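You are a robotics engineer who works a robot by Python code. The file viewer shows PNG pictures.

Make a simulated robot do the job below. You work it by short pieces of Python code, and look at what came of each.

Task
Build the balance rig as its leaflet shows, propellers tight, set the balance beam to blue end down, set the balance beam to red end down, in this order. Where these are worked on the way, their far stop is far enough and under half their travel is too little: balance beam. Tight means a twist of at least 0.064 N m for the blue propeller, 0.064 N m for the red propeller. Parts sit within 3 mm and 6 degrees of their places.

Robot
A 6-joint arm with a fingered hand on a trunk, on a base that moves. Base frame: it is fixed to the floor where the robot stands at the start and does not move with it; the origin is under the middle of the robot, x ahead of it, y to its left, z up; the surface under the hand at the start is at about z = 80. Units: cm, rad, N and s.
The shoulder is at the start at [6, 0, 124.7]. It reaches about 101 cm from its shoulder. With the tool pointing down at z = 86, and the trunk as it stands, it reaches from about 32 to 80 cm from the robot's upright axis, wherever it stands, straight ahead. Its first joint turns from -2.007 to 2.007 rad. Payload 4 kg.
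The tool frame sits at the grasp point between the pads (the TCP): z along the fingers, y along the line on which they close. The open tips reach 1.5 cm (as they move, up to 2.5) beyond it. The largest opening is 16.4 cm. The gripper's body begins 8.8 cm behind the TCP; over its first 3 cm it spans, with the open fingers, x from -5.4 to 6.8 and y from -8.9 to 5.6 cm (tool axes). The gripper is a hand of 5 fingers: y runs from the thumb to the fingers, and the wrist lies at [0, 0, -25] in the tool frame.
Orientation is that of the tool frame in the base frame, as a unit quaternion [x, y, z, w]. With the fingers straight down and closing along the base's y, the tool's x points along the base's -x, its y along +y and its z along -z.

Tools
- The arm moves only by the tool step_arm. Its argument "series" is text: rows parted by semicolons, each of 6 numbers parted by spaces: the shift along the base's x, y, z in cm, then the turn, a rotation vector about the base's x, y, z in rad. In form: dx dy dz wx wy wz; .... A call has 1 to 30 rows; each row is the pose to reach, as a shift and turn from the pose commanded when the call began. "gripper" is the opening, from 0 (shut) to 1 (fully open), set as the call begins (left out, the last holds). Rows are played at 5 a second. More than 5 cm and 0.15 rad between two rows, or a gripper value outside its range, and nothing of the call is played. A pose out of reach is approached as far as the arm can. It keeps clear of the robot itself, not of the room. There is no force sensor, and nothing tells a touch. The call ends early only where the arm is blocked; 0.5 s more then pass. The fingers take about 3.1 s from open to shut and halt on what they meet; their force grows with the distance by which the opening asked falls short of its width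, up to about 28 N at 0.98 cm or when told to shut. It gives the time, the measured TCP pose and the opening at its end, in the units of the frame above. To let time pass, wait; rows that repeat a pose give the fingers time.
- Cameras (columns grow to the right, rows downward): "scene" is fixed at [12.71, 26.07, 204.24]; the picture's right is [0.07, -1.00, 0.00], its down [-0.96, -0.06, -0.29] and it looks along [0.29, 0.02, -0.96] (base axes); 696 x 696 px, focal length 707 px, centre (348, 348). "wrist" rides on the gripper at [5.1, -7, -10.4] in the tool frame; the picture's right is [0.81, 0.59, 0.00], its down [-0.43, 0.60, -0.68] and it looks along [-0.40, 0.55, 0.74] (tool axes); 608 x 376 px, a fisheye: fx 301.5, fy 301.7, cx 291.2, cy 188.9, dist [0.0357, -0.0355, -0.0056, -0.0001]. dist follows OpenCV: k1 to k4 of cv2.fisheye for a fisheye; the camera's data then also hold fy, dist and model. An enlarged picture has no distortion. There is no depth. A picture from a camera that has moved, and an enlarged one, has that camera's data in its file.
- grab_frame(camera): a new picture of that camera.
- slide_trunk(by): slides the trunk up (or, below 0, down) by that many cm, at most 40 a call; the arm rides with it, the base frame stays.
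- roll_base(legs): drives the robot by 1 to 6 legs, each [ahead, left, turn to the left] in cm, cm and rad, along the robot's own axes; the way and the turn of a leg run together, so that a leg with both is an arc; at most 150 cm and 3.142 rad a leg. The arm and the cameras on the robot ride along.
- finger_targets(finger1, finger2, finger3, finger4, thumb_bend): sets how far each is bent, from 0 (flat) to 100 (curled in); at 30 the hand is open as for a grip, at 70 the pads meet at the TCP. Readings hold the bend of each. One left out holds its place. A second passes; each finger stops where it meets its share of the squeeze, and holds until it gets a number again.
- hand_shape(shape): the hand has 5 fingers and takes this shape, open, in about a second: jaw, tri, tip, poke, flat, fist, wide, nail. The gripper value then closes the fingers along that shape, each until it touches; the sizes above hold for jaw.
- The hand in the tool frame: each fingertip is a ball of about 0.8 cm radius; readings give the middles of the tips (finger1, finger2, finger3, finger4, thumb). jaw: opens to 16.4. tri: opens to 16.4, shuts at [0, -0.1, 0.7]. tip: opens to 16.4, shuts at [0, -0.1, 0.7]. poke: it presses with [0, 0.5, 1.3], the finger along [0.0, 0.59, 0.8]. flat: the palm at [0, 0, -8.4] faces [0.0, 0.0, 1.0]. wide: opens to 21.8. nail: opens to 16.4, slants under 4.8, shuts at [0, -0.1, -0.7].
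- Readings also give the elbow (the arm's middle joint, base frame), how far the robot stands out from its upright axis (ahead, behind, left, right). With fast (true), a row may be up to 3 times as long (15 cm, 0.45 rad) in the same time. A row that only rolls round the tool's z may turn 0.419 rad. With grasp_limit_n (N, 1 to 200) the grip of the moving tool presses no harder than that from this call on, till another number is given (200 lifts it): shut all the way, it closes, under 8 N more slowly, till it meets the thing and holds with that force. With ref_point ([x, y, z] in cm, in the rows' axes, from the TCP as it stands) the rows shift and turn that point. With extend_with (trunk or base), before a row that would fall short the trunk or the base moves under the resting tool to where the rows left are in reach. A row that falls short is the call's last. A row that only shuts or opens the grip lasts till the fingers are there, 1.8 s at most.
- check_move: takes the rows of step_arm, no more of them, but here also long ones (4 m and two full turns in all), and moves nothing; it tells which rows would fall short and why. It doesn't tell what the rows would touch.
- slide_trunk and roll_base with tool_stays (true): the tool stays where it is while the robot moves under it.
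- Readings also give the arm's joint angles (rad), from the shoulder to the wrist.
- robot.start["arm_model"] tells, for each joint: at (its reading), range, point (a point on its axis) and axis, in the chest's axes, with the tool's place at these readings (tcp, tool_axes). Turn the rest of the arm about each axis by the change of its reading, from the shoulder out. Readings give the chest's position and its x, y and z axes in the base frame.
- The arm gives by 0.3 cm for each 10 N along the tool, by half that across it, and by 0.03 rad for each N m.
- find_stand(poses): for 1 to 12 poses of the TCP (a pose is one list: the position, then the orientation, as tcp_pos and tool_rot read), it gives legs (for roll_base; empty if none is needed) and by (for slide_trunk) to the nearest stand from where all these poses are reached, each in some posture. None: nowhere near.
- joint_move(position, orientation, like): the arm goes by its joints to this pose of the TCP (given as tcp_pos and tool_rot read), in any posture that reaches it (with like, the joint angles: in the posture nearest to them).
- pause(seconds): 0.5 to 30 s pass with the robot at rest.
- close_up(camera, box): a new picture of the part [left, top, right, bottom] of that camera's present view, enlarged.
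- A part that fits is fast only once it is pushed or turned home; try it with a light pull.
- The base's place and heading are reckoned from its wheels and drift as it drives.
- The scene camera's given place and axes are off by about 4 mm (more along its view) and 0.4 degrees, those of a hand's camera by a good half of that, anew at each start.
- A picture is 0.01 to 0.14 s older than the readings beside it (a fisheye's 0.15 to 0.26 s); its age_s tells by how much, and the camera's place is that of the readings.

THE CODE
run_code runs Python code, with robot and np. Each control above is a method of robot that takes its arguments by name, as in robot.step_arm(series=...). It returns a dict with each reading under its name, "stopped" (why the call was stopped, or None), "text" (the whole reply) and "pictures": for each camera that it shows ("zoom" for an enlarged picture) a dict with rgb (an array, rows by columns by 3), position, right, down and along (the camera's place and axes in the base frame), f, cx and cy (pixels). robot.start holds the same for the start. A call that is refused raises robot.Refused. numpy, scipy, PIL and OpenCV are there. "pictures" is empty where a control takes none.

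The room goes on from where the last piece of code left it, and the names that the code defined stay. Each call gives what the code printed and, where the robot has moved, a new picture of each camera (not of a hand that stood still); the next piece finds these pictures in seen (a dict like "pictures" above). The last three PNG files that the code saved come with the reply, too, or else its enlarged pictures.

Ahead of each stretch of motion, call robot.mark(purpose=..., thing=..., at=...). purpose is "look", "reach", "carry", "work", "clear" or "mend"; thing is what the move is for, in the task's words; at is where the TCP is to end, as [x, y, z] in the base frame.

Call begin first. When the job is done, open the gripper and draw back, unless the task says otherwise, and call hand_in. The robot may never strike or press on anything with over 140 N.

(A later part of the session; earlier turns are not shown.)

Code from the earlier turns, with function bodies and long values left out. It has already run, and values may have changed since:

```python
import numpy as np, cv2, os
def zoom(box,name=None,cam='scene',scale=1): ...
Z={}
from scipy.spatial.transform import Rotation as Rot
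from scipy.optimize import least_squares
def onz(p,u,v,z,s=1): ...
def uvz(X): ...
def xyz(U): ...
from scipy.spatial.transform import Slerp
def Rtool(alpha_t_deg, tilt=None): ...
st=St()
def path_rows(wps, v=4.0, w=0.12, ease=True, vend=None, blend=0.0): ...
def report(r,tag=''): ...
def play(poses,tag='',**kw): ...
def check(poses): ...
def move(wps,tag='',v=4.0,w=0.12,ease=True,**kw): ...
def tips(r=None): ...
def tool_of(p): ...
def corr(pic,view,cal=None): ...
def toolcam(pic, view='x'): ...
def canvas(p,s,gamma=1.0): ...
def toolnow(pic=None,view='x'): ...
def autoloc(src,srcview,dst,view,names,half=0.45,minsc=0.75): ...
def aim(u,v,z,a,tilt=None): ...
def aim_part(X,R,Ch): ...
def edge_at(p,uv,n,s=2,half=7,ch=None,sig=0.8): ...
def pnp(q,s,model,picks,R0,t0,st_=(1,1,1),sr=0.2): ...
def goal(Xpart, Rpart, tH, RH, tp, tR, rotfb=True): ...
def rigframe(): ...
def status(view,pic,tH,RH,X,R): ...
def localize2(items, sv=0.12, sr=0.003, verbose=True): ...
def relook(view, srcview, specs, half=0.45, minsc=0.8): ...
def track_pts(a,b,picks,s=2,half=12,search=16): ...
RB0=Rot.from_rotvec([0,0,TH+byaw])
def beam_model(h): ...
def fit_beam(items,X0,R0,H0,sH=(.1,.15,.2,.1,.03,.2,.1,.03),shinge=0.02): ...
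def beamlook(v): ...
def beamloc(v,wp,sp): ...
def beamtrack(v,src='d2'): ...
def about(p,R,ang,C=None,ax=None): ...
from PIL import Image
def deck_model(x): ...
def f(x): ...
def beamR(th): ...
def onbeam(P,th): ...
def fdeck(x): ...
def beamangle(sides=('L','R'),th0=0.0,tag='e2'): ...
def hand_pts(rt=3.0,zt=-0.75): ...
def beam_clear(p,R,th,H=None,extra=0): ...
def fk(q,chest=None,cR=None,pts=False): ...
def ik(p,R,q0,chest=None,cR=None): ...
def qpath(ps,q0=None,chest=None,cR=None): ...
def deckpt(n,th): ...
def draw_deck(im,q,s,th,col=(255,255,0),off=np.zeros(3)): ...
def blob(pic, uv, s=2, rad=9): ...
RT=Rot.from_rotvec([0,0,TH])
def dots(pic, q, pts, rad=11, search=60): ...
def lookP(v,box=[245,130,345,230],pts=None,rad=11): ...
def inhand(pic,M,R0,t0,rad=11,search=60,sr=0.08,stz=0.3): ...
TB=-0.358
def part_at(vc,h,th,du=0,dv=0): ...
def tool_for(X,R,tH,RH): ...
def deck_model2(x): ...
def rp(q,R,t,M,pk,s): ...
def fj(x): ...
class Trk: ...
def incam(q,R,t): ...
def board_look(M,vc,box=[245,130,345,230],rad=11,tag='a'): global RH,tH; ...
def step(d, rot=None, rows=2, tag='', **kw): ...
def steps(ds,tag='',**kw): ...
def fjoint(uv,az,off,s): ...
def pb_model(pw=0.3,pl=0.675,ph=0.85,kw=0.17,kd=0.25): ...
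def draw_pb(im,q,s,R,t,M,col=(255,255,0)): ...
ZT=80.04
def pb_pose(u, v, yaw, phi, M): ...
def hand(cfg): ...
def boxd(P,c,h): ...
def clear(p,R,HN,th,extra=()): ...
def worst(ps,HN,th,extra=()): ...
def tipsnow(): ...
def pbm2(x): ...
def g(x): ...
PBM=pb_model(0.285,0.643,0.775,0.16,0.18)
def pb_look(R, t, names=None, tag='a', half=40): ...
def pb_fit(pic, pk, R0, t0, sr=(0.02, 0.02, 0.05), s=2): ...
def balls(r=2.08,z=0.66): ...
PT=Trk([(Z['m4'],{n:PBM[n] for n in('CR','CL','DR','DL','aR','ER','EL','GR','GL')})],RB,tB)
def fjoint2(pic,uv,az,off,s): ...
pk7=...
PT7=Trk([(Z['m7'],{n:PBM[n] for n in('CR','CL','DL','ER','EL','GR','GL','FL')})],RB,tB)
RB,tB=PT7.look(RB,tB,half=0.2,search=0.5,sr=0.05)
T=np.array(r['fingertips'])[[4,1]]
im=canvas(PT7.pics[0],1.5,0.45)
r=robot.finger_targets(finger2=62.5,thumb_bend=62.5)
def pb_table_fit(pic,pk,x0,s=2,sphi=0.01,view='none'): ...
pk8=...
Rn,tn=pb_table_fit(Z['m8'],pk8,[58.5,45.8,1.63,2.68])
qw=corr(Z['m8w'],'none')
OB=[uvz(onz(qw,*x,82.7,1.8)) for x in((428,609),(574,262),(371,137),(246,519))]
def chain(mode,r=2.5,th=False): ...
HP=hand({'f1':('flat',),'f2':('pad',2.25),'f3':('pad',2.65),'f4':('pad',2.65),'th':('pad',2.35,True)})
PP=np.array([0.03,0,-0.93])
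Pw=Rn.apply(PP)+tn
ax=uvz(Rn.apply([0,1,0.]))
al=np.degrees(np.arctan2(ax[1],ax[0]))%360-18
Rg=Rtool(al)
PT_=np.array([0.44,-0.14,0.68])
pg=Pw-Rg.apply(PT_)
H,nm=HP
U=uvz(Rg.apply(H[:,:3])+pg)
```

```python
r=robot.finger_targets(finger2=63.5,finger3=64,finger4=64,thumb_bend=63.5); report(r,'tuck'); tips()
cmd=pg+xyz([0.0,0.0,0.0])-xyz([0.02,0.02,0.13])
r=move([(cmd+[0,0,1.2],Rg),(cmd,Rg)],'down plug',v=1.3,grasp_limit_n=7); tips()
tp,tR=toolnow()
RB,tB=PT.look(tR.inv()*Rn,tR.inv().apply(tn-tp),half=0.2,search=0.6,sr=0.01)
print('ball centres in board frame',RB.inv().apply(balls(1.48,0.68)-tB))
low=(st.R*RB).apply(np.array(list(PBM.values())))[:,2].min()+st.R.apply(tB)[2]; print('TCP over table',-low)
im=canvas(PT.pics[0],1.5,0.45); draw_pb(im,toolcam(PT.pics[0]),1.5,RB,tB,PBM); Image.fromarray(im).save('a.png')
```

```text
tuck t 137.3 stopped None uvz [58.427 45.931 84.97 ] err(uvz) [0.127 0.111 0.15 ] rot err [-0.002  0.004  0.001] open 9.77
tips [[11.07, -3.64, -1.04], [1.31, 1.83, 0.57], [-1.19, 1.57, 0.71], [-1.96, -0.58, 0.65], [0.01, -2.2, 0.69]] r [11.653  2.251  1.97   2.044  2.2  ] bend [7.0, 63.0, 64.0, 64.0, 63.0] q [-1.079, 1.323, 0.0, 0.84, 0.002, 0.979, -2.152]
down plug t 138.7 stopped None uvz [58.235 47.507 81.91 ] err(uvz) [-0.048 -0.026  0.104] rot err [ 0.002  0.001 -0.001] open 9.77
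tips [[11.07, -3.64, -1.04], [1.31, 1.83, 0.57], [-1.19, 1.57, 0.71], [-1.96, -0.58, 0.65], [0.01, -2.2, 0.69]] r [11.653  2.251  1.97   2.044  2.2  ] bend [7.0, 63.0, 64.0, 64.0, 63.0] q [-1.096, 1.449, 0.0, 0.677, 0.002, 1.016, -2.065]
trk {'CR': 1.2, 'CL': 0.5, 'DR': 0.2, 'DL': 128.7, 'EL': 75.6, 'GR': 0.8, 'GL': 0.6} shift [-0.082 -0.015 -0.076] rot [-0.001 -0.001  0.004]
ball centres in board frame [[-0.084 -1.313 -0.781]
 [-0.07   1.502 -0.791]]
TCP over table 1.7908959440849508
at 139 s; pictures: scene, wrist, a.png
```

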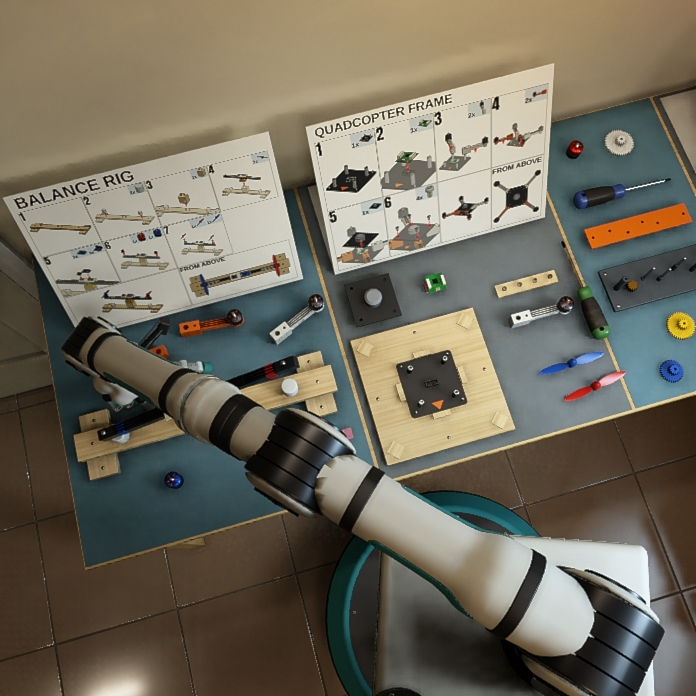

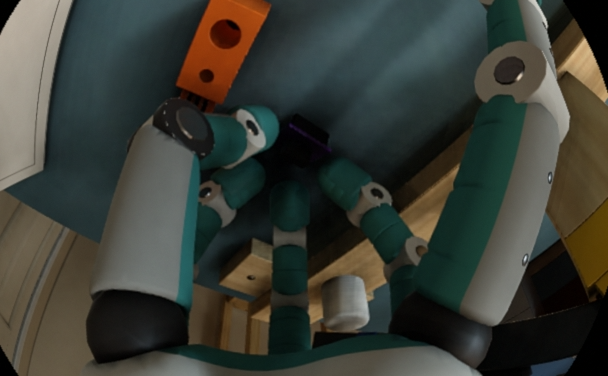

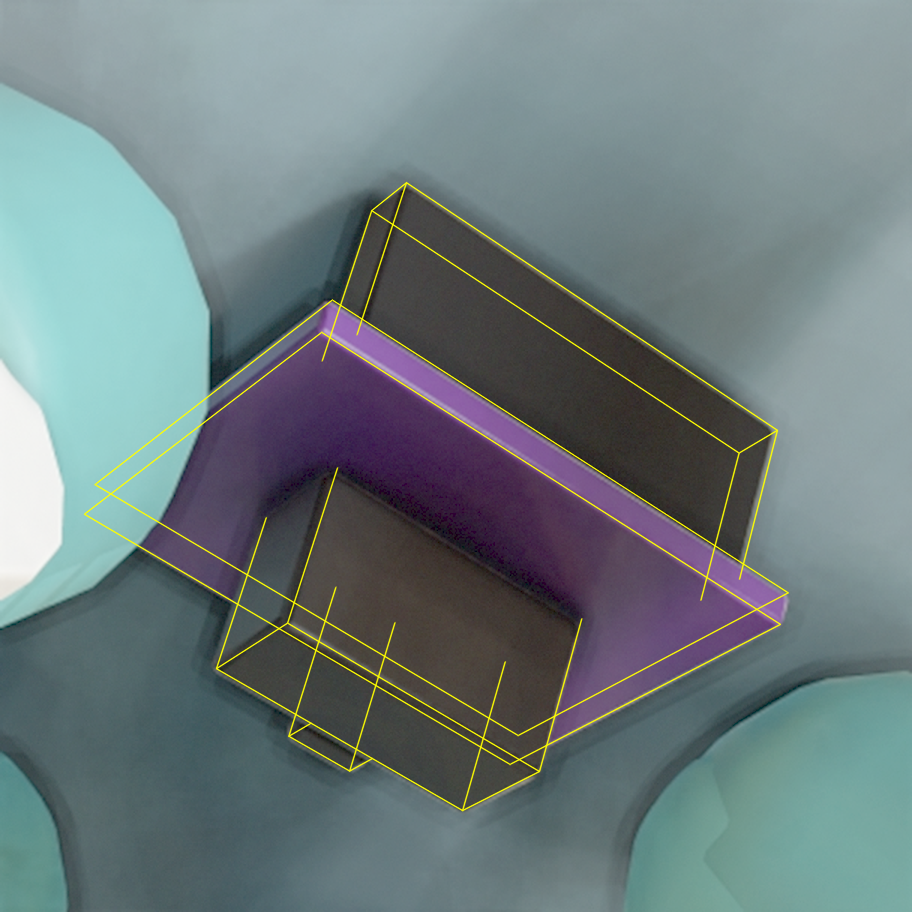

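```python
r=play([(st.p+xyz([0.05,0.0,0.19]),st.R)],'raise')
RB,tB=PT.look(RB,tB+[0,0,0.12],half=0.2,search=0.4,sr=0.005)
print('ball centres in board frame',RB.inv().apply(balls(1.48,0.68)-tB))
low=(st.R*RB).apply(np.array(list(PBM.values())))[:,2].min()+st.R.apply(tB)[2]; print('TCP over table',-low)
```

```text
raise t 139.2 stopped None uvz [58.208 47.431 82.25 ] err(uvz) [-0.125 -0.101  0.254] rot err [ 0.003 -0.001 -0.001] open 9.77
trk {'CR': 0.4, 'CL': 2.7, 'DR': 0.4, 'EL': 17.2, 'GR': 55.5, 'GL': 29.7} shift [ 0.09   0.037 -0.032] rot [ 0.001 -0.017 -0.004]
ball centres in board frame [[-0.129 -1.352 -0.853]
 [-0.128  1.463 -0.865]]
TCP over table 1.8429516542312423
at 139 s; pictures: scene, wrist, 417_zoom.png
```

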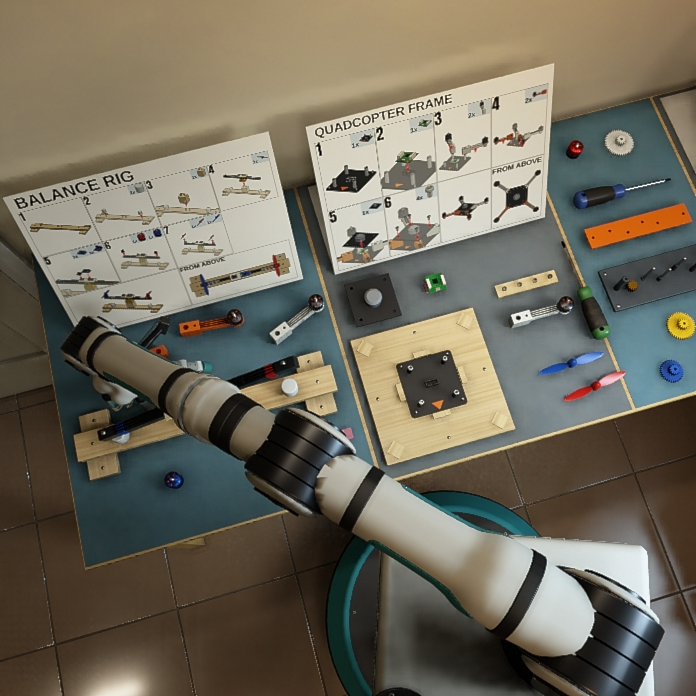

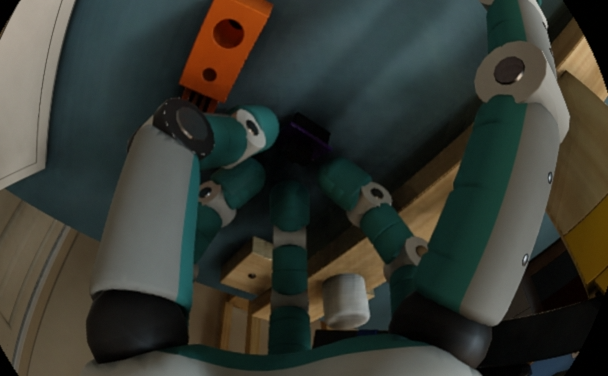

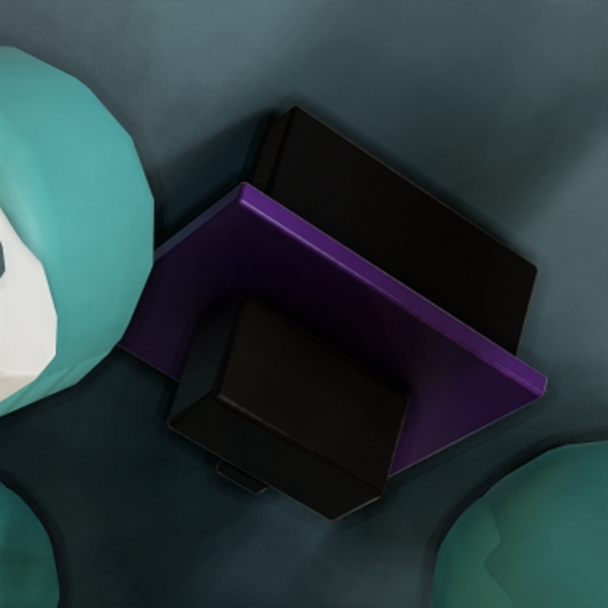

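```python
Z['m9']=PT.pics[0]; Image.fromarray(canvas(Z['m9'],2,0.4)).save('a.png')
```

```text
at 139 s; pictures: a.png
```

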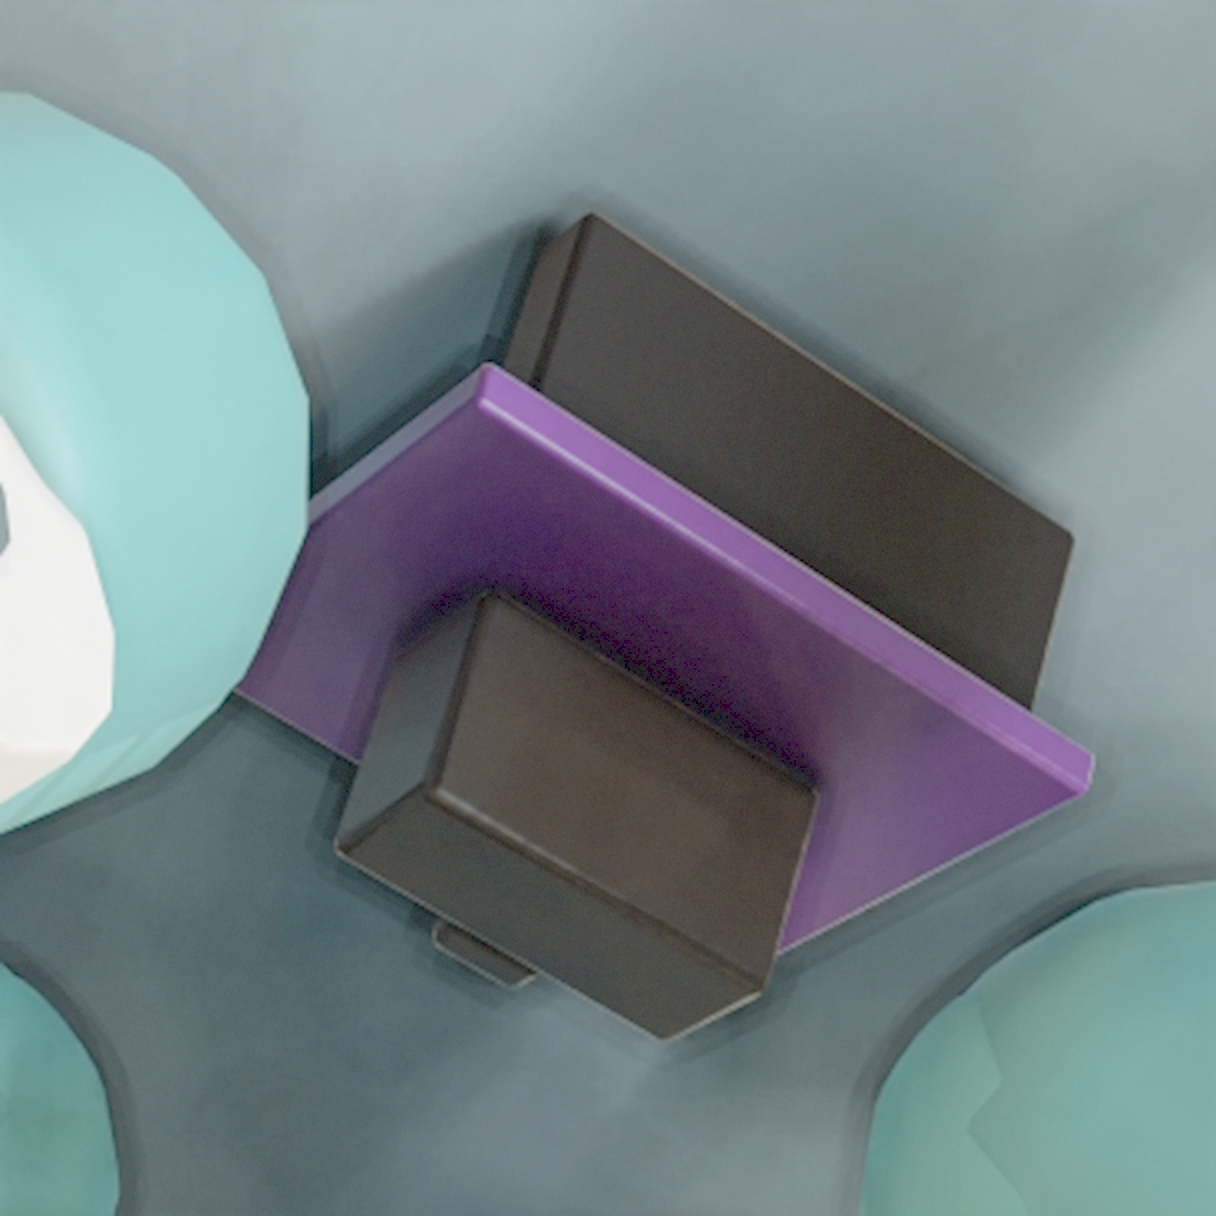

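```python
pk9={'CR':(592,211),'CL':(1076,538),'DR':(488,361),'dR':(481,403),'DL':(1096,755),'dL':(1087,791),'ER':(429,792),'EL':(766,992),'GR':(334,850),'GL':(665,1041),'FR':(430,943),'FL':(514,989),'eR':(489,590),'eL':(821,792)}
tp,tR=tool_of(Z['m9'])
RB,tB=pb_fit(Z['m9'],pk9,tR.inv()*Rn,tB,sr=(0.005,0.005,0.01))
print('ball centres in board frame',RB.inv().apply(balls(1.48,0.68)-tB))
low=(st.R*RB).apply(np.array(list(PBM.values())))[:,2].min()+st.R.apply(tB)[2]; print('TCP over table',-low)
```

```text
fit shift [-0.019  0.005  0.038] rot [-0.003 -0.001  0.003] res 8.1 sd [0.011 0.018 0.028 0.003 0.004 0.005]
ball centres in board frame [[-0.082 -1.347 -0.887]
 [-0.076  1.468 -0.887]]
TCP over table 1.876371366283658
at 139 s; pictures: none, as the robot has not moved
```

```python
r=robot.finger_targets(finger2=68.5,thumb_bend=68.5); report(r,'pinch'); tips()
Z['m10']=zoom([262,100,352,190],cam='wrist'); Image.fromarray(canvas(Z['m10'],2,0.4)).save('a.png')
```

```text
pinch t 140.5 stopped None uvz [58.192 47.416 82.2  ] err(uvz) [-0.141 -0.116  0.204] rot err [ 0.002  0.001 -0.001] open 9.93
tips [[11.07, -3.64, -1.04], [1.07, 1.38, 0.62], [-1.19, 1.57, 0.71], [-1.96, -0.58, 0.65], [-0.04, -1.28, 0.72]] r [11.653  1.746  1.97   2.044  1.281] bend [7.0, 66.0, 64.0, 64.0, 68.0] q [-1.096, 1.44, 0.0, 0.686, 0.002, 1.014, -2.066]
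at 140 s; pictures: scene, wrist, a.png
```

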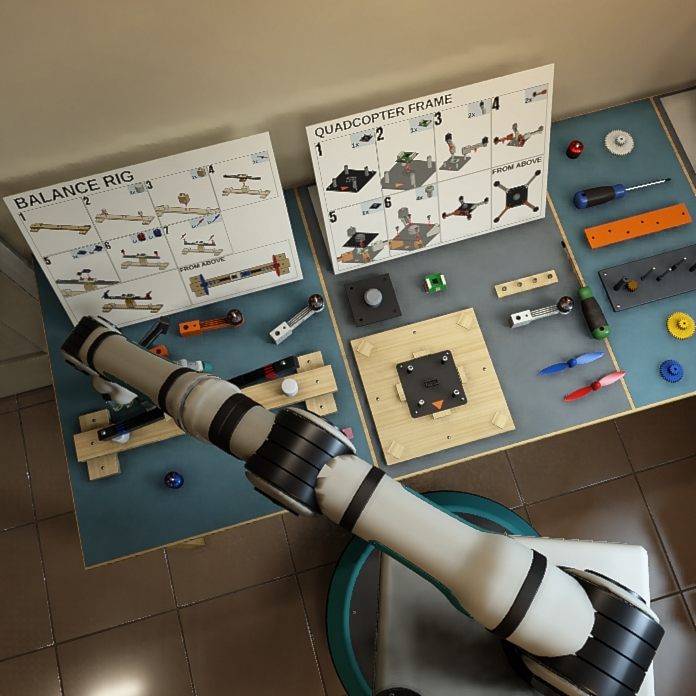

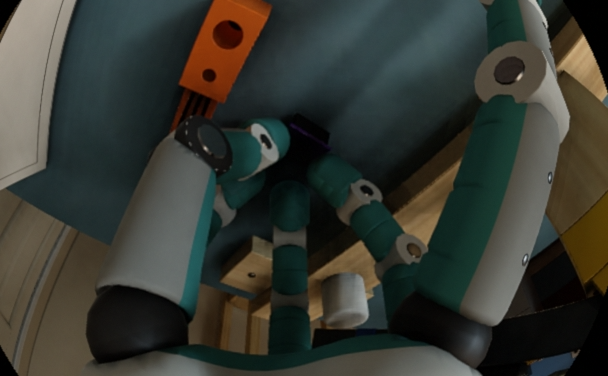

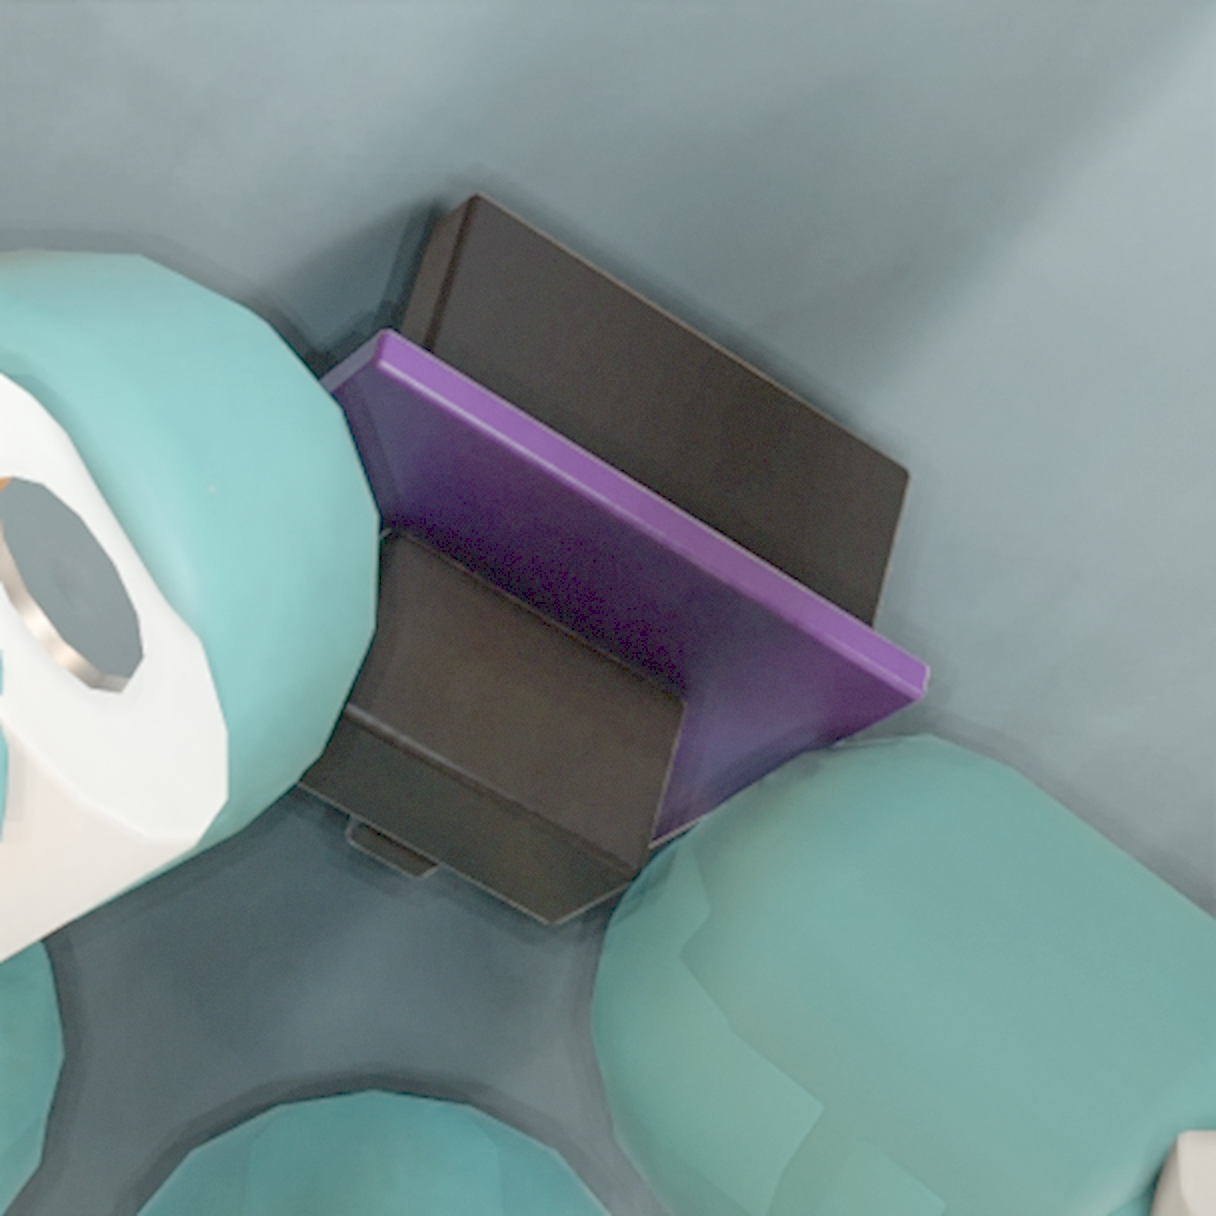

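```python
r=robot.finger_targets(finger2=69.5,thumb_bend=70); report(r,'pinch'); tips()
Z['m11']=zoom([262,100,352,190],cam='wrist'); Image.fromarray(canvas(Z['m11'],2,0.4)).save('a.png')
```

```text
pinch t 141.4 stopped None uvz [58.224 47.415 82.26 ] err(uvz) [-0.109 -0.117  0.264] rot err [ 0.002  0.001 -0.001] open 10.01
tips [[11.07, -3.64, -1.04], [1.0, 1.39, 0.89], [-1.19, 1.57, 0.71], [-1.96, -0.58, 0.65], [-0.08, -0.99, 0.81]] r [11.653  1.712  1.97   2.044  0.993] bend [7.0, 64.0, 64.0, 64.0, 70.0] q [-1.096, 1.44, 0.0, 0.684, 0.002, 1.016, -2.066]
at 141 s; pictures: scene, wrist, a.png
```

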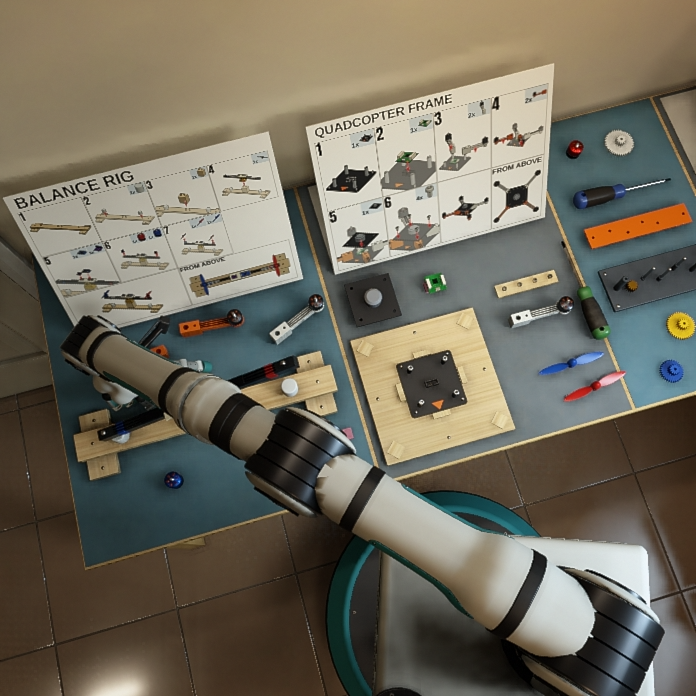

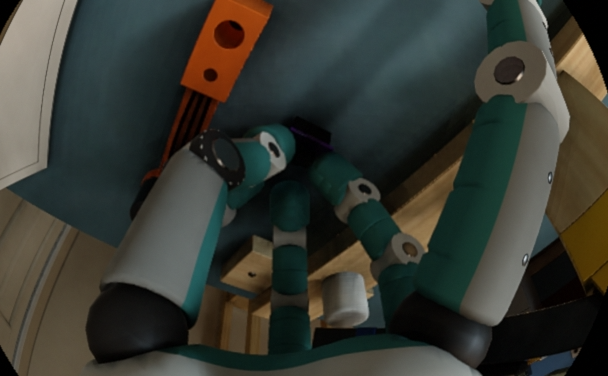

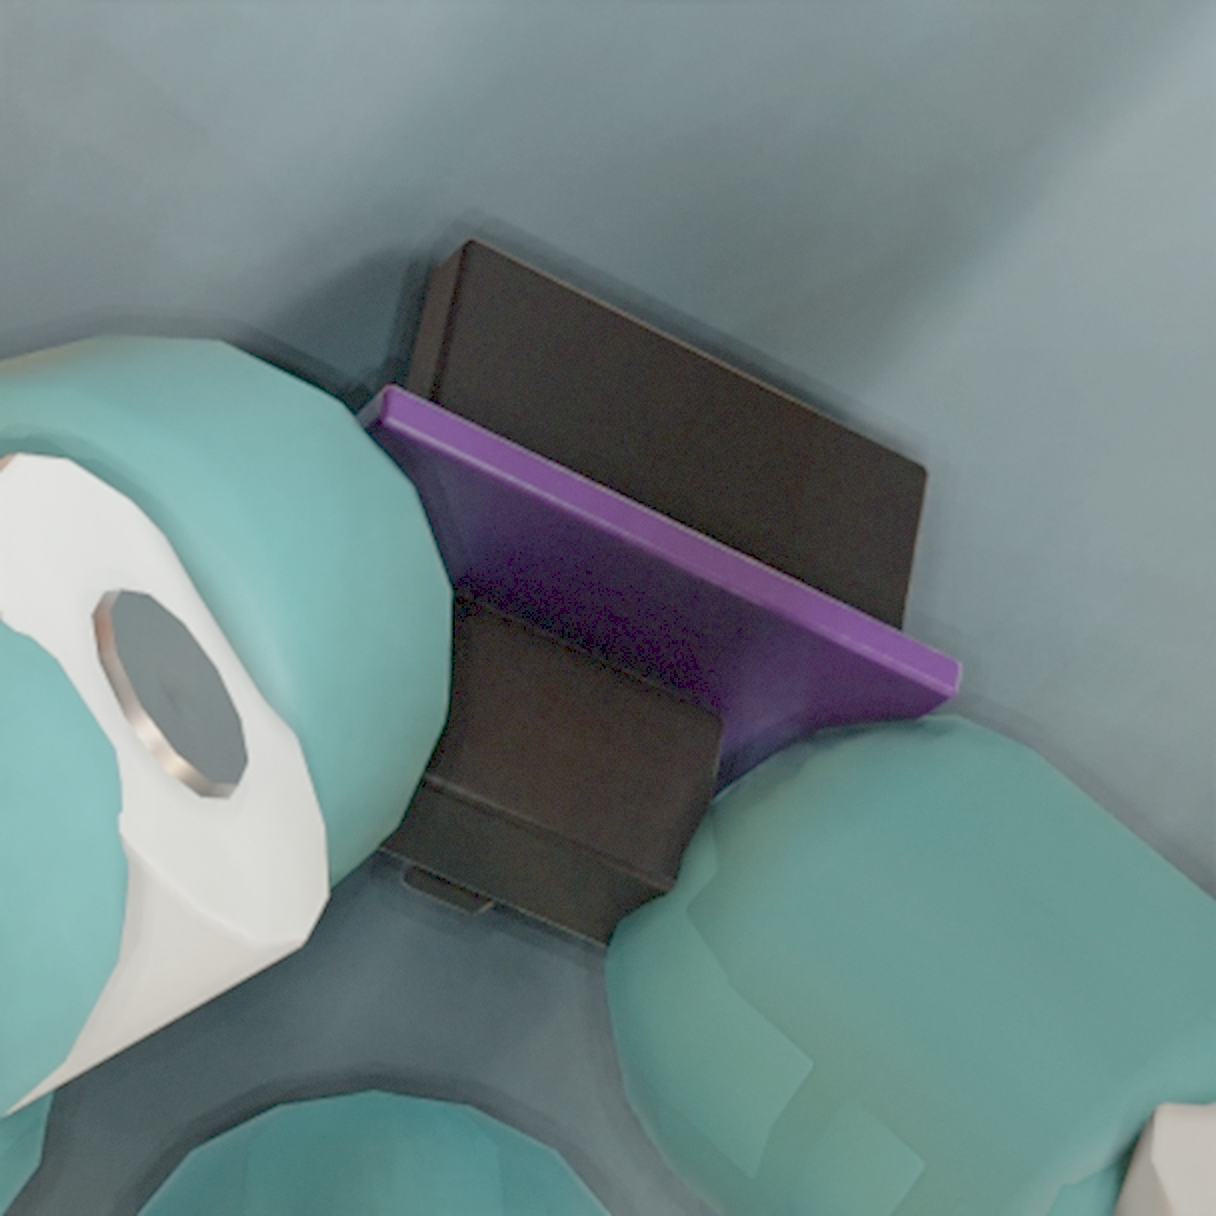

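```python
r=move([(st.p+xyz([0.0,0.0,2.2]),st.R)],'lift',v=0.8); tips()
Z['m12']=zoom([262,100,352,190],cam='wrist'); Image.fromarray(canvas(Z['m12'],2,0.4)).save('a.png')
```

```text
lift t 142.8 stopped None uvz [58.33  47.356 84.2  ] err(uvz) [-0.003 -0.176  0.004] rot err [ 0.002  0.001 -0.001] open 10.05
tips [[11.07, -3.64, -1.04], [1.22, 1.68, 1.0], [-1.19, 1.57, 0.71], [-1.96, -0.58, 0.65], [0.05, -0.77, 0.65]] r [11.653  2.076  1.97   2.044  0.772] bend [7.0, 63.0, 64.0, 64.0, 70.0] q [-1.096, 1.384, 0.0, 0.74, 0.002, 1.016, -2.066]
at 143 s; pictures: scene, wrist, a.png
```

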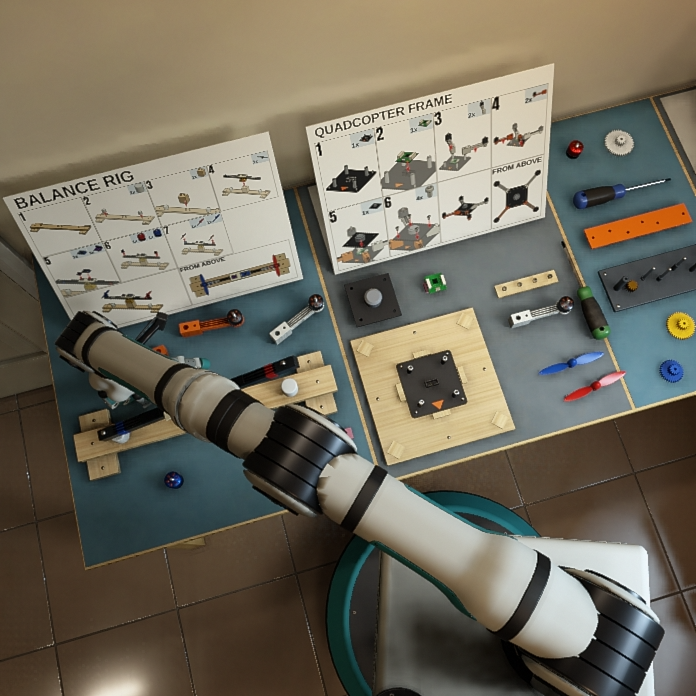

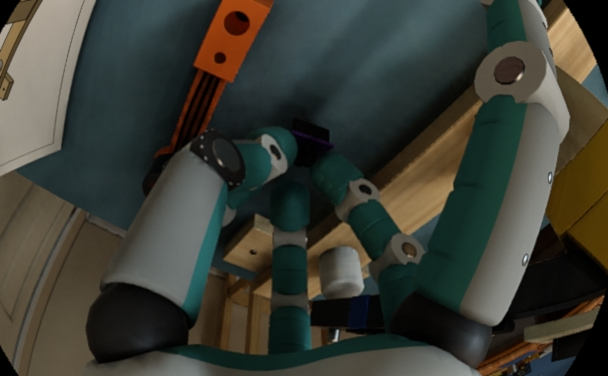

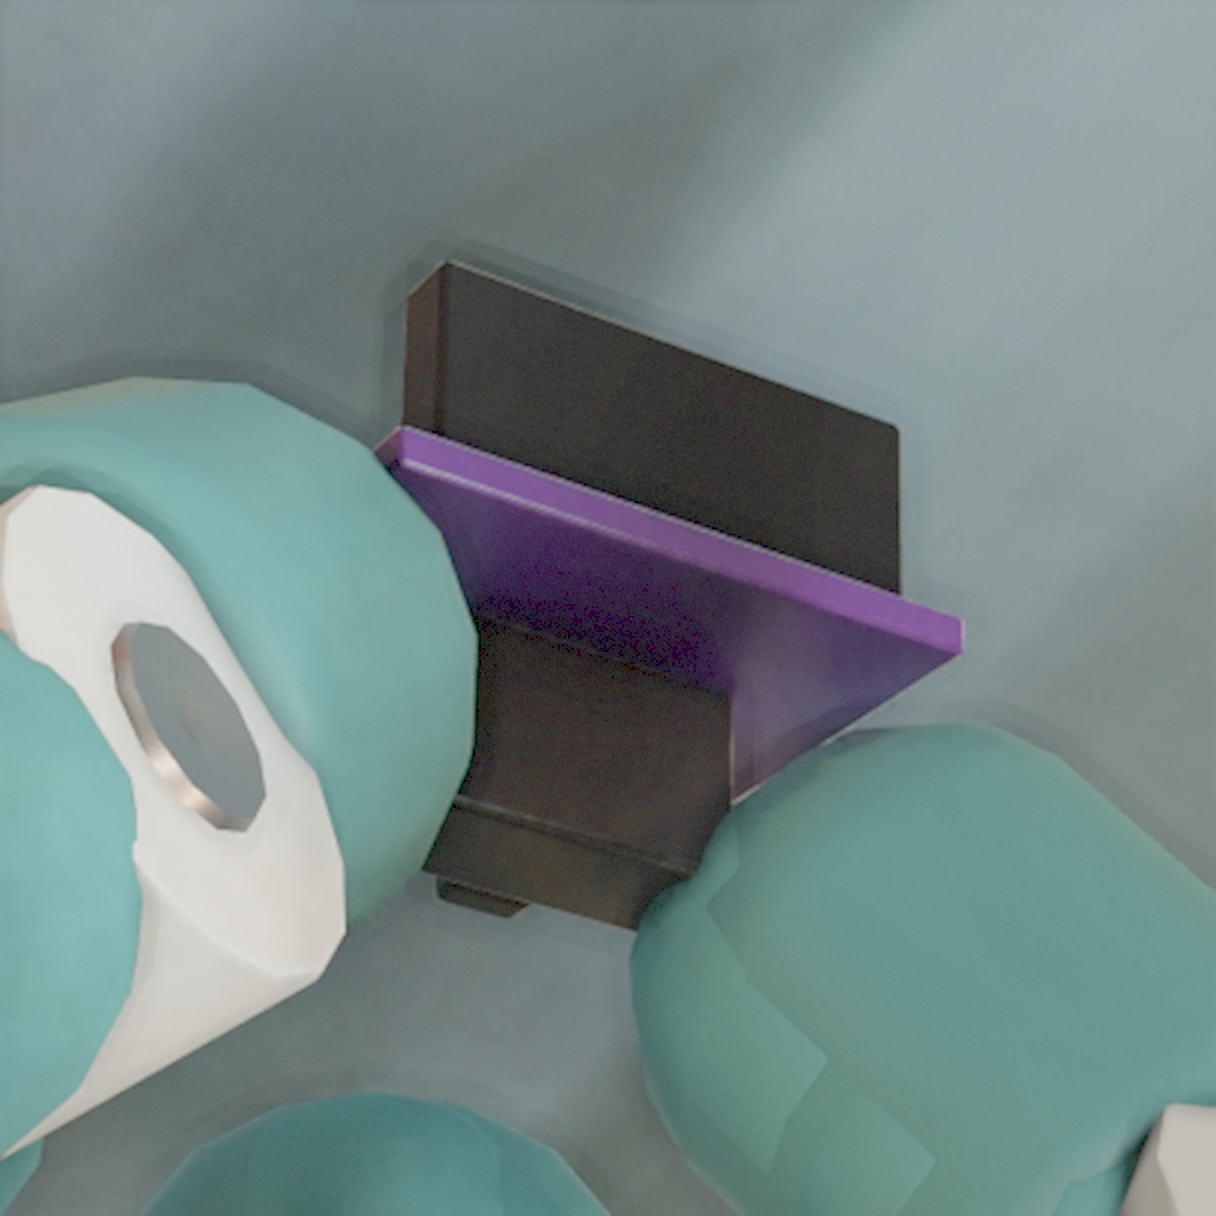

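```python
pk12={'CR':(447,260),'CL':(901,428),'DR':(403,426),'dR':(400,463),'DL':(966,621),'dL':(964,653),'BR':(405,295),'eL':(732,692),'FR':(435,894),'FL':(514,917)}
RB,tB=pb_fit(Z['m12'],pk12,RB,tB,sr=(0.3,0.3,0.3))
T=np.array(st.last['fingertips'])[[4,1]]; print('ball centres in board frame',RB.inv().apply(T-tB))
print('board axes in tool',RB.as_matrix().T.round(3))
im=canvas(Z['m12'],2,0.4); draw_pb(im,toolcam(Z['m12']),2,RB,tB,PBM); Image.fromarray(im).save('a.png')
# wanted board pose: long axis along v, front edge toward +u
def Rboard(phi): return RT*Rot.from_rotvec([0,-phi,0])
for ph in(2.68,2.6,2.5):
    Rt=Rboard(ph)*RB.inv(); print(ph,'tool z',uvz(Rt.apply([0,0,1.])),'tool y',uvz(Rt.apply([0,1,0.])),'tips height',Rt.apply(np.array(st.last['fingertips']))[:,2].round(2))
```

```text
fit shift [-0.103  0.383  0.293] rot [ 0.229 -0.04  -0.053] res 5.0 sd [0.014 0.026 0.043 0.006 0.009 0.006]
ball centres in board frame [[ 0.119 -1.221 -0.906]
 [ 0.149  1.512 -1.063]]
board axes in tool [[ 0.847 -0.333 -0.414]
 [ 0.436  0.881  0.184]
 [ 0.304 -0.336  0.891]]
2.68 tool z [-0.026  0.184 -0.983] tool y [0.448 0.881 0.153] tips height [ 1.63 -0.6  -0.58 -0.93 -0.75]
2.6 tool z [-0.105  0.184 -0.977] tool y [0.459 0.881 0.117] tips height [ 2.55 -0.57 -0.72 -1.05 -0.72]
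2.5 tool z [-0.202  0.184 -0.962] tool y [0.468 0.881 0.07 ] tips height [ 3.66 -0.52 -0.89 -1.18 -0.67]
at 143 s; pictures: a.png
```

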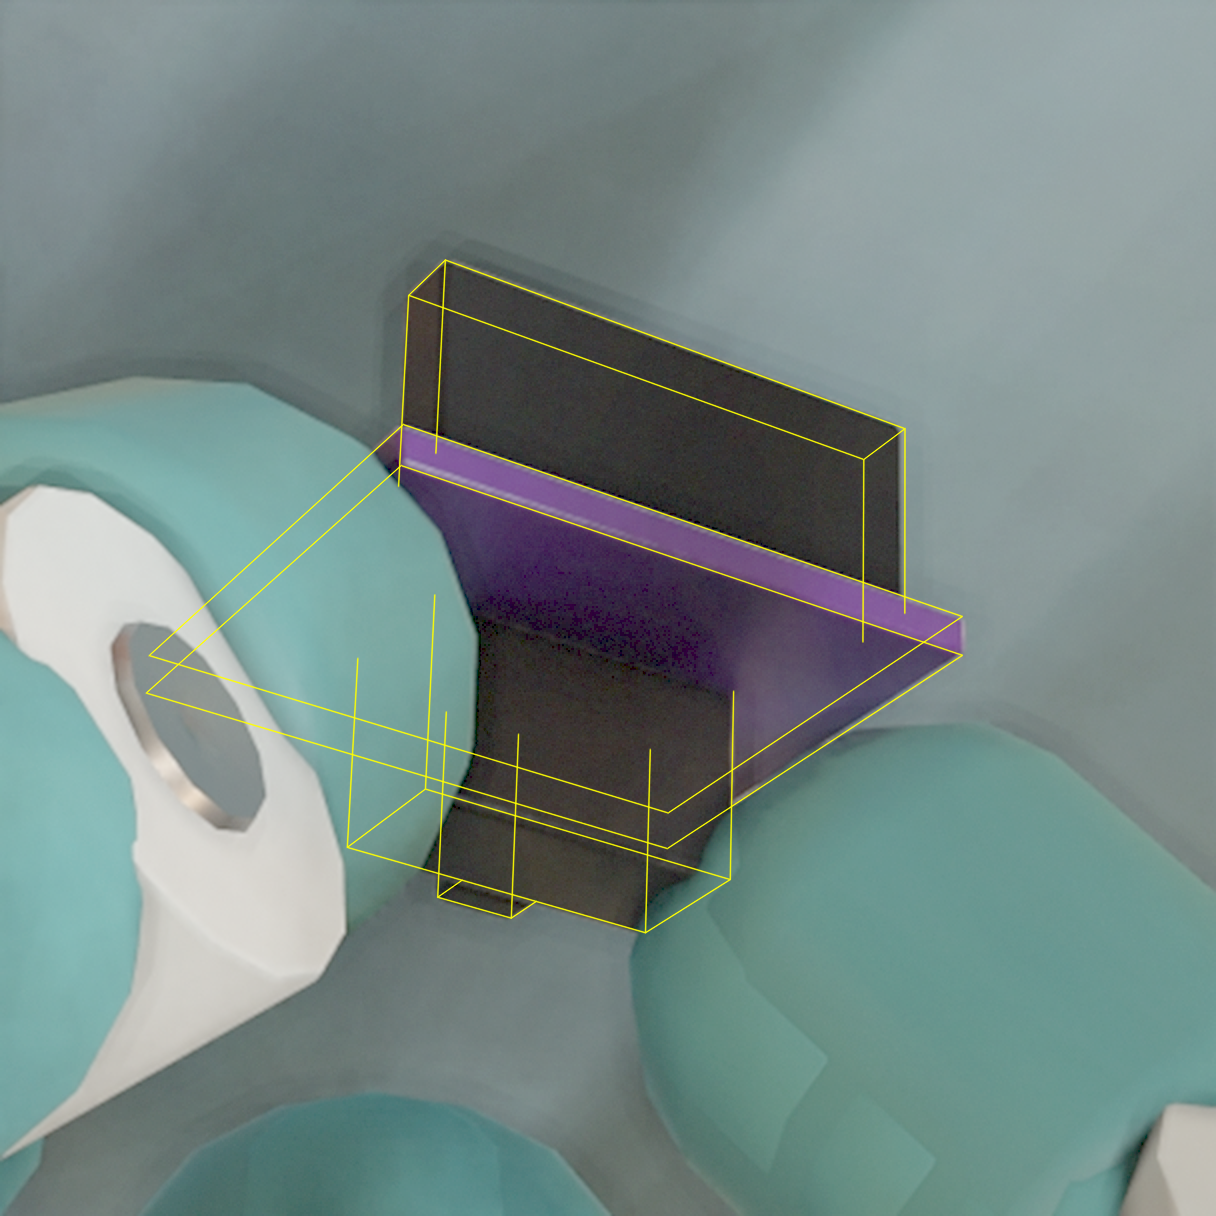

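```python
HP=hand({'f1':('flat',),'f2':('pad',2.05),'f3':('pad',2.0),'f4':('pad',2.0),'th':('pad',0.8,True)})
HP=(np.vstack([HP[0],np.r_[tB,1.5]]),HP[1]+['board'])
PB_=np.array([0.13,0.14,-0.98]); PTool=RB.apply(PB_)+tB; print(PTool)
Rt=Rboard(2.70)*RB.inv()
def at_P(u,v,z,R=None): R=Rt if R is None else R; return (xyz([u,v,z])-R.apply(PTool)-xyz([0,0,0.13]),R)
hv=at_P(37.3,34.2,ZT+1.35+0.7)
sl=Slerp([0,1],Rot.concatenate([st.R,Rt]))
wps=[(xyz([58.4,48.3,91]),st.R),(xyz([56.5,49.5,97.0]),sl(0.1)),(xyz([49,48.5,98.3]),sl(0.35)),(xyz([41,42,96]),sl(0.65)),(xyz([37.6,35.5,89]),sl(0.92)),hv]
ps=path_rows(wps,v=4.0,w=0.14); wr=worst(ps,HP,TB,[('bmotor',(40.77,45.7,81.7),(1.4,1.4,1.7))]); print(len(ps),wr); c=check(ps); print(c); print(qpath(ps)[::4].round(2))
```

```text
[0.63 0.45 0.83]
18 [(0.7, 'beam', 'f2'), (1.5, 'beam', 'f2'), (3.1, 'beam', 'f2'), (2.5, 'deck', 'f1'), (1.9, 'sock', 'f1'), (2.4, 'sock', 'f1'), (4.8, 'beam', 'board'), (4.7, 'deck', 'board'), (3.9, 'deck', 'board'), (3.7, 'sock', 'f4'), (3.5, 'deck', 'f4'), (3.5, 'deck', 'f4'), (2.8, 'deck', 'f4'), (3.8, 'deck', 'f4'), (4.9, 'post', 'f3'), (4.7, 'post', 'f3'), (4.5, 'post', 'f3'), (4.5, 'post', 'f3')]
every row is in reach
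fingertips at the last pose, as now bent (base frame): [[12.8, 41.6, 84.2], [23.2, 45.9, 82.2], [25.5, 45.6, 82.3], [26.0, 43.4, 82.0], [24.1, 43.4, 82.0]]
[[-1.1   1.38  0.    0.71  0.    1.05 -2.06  0.  ]
 [-1.14  1.11  0.    0.93  0.04  1.1  -1.79  0.  ]
 [-1.18  0.84  0.    1.43  0.12  0.85 -1.29  0.  ]
 [-1.17  0.7   0.    1.85  0.25  0.53 -0.92  0.  ]
 [-1.11  0.83  0.    2.    0.63  0.24 -0.98  0.  ]]
at 143 s; pictures: scene, wrist
```

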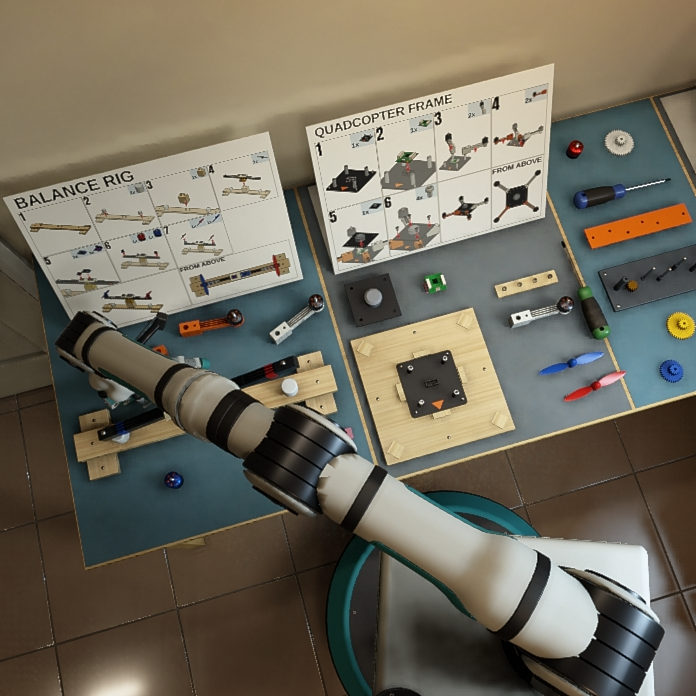

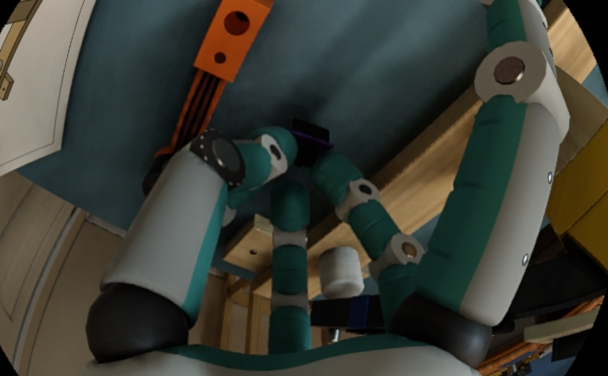

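```python
hv=at_P(38.2,34.0,ZT+1.35+0.7)
wps=[(xyz([58.8,48.3,91]),st.R),(xyz([56.8,49.5,97.0]),sl(0.1)),(xyz([49,48.5,98.3]),sl(0.35)),(xyz([41,42,96]),sl(0.65)),(xyz([38.2,35.3,89]),sl(0.92)),hv]
ps=path_rows(wps,v=3.8,w=0.135)
robot.mark(purpose='mend',thing='purple board',at=hv[0].round(1).tolist())
r=play(ps,'carry to front'); tips()
Z['n1']=zoom([262,100,352,190],cam='wrist'); Image.fromarray(canvas(Z['n1'],2,0.45)).save('a.png')
```

```text
carry to front t 146.7 stopped None uvz [38.406 33.229 82.83 ] err(uvz) [-0.164  0.052  0.182] rot err [-0.006  0.004  0.004] open 10.05
tips [[11.07, -3.64, -1.04], [1.22, 1.68, 1.0], [-1.19, 1.57, 0.71], [-1.96, -0.58, 0.65], [0.05, -0.77, 0.65]] r [11.653  2.076  1.97   2.044  0.772] bend [7.0, 63.0, 64.0, 64.0, 70.0] q [-1.091, 0.848, 0.0, 1.991, 0.654, 0.23, -1.0]
at 147 s; pictures: scene, wrist, a.png
```

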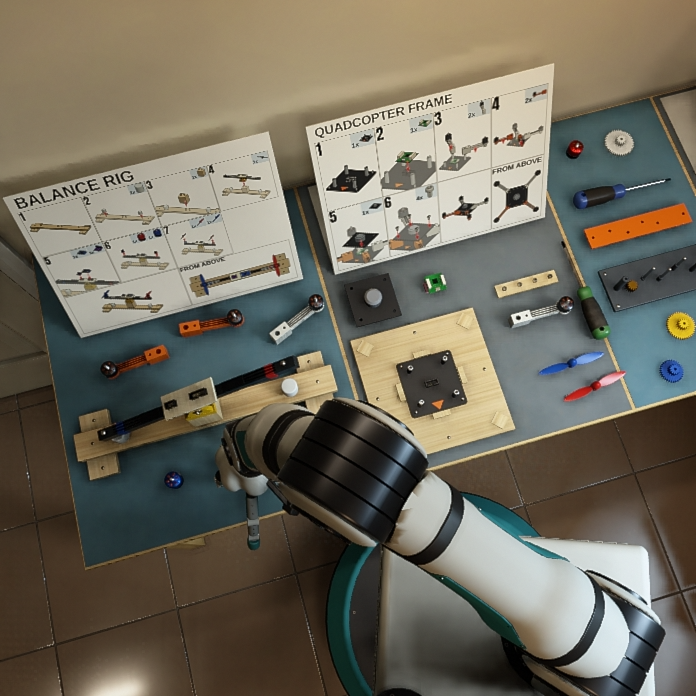

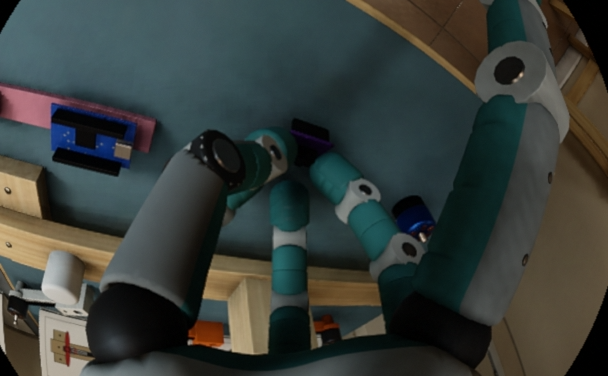

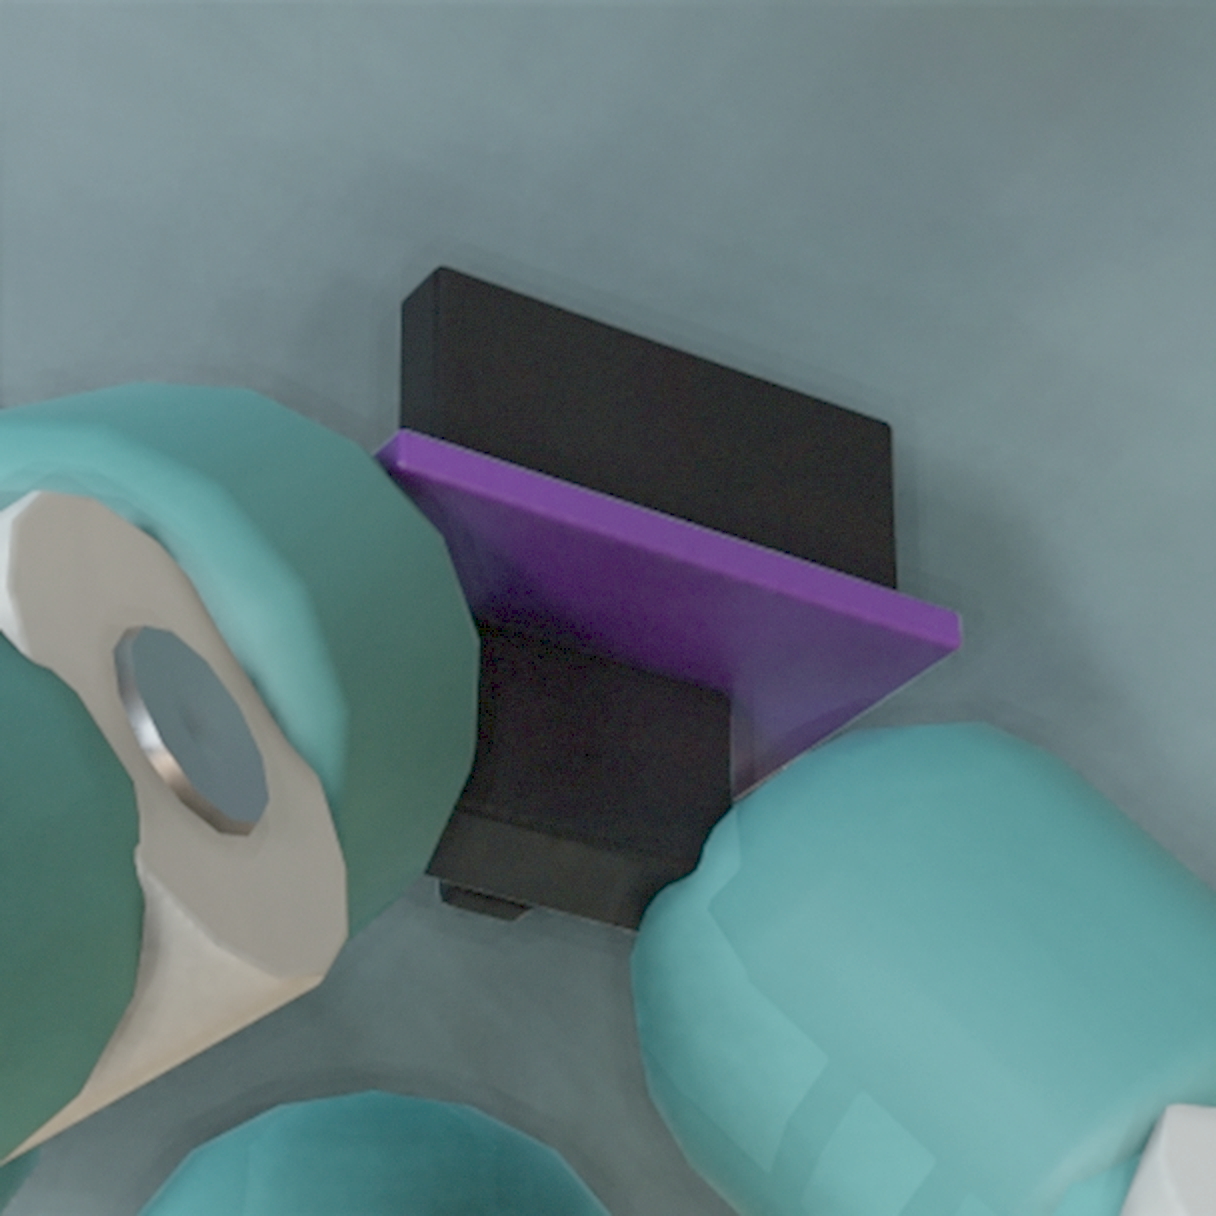

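```python
PTn=Trk([(Z['n1'],{n:PBM[n] for n in('CR','CL','DR','DL','BR','FR')})],RB,tB)
def RtP(tilt): return Rboard(2.70-tilt)*RB0.inv()
RB0=RB
ps=[at_P(38.2,34,ZT+1.75,RtP(0.05)),at_P(38.2,34,ZT+1.48,RtP(0.10)),at_P(38.2,34,ZT+1.30,RtP(0.12)),at_P(38.4,34,ZT+1.30,RtP(0.12)),at_P(38.65,34,ZT+1.31,RtP(0.11)),at_P(38.9,34,ZT+1.30,RtP(0.09))]
r=play(ps,'roll 1'); tips()
Z['n2']=zoom([262,100,352,190],cam='wrist'); Image.fromarray(canvas(Z['n2'],2,0.45)).save('a.png')
```

```text
roll 1 t 148.4 stopped None uvz [39.195 33.181 82.21 ] err(uvz) [-0.135  0.004  0.348] rot err [-0.003 -0.001 -0.003] open 10.05
tips [[11.07, -3.64, -1.04], [1.22, 1.68, 1.0], [-1.19, 1.57, 0.71], [-1.96, -0.58, 0.65], [0.05, -0.77, 0.65]] r [11.653  2.076  1.97   2.044  0.772] bend [7.0, 63.0, 64.0, 64.0, 70.0] q [-1.047, 0.895, 0.0, 1.911, 0.627, 0.346, -0.988]
at 148 s; pictures: scene, wrist, a.png
```

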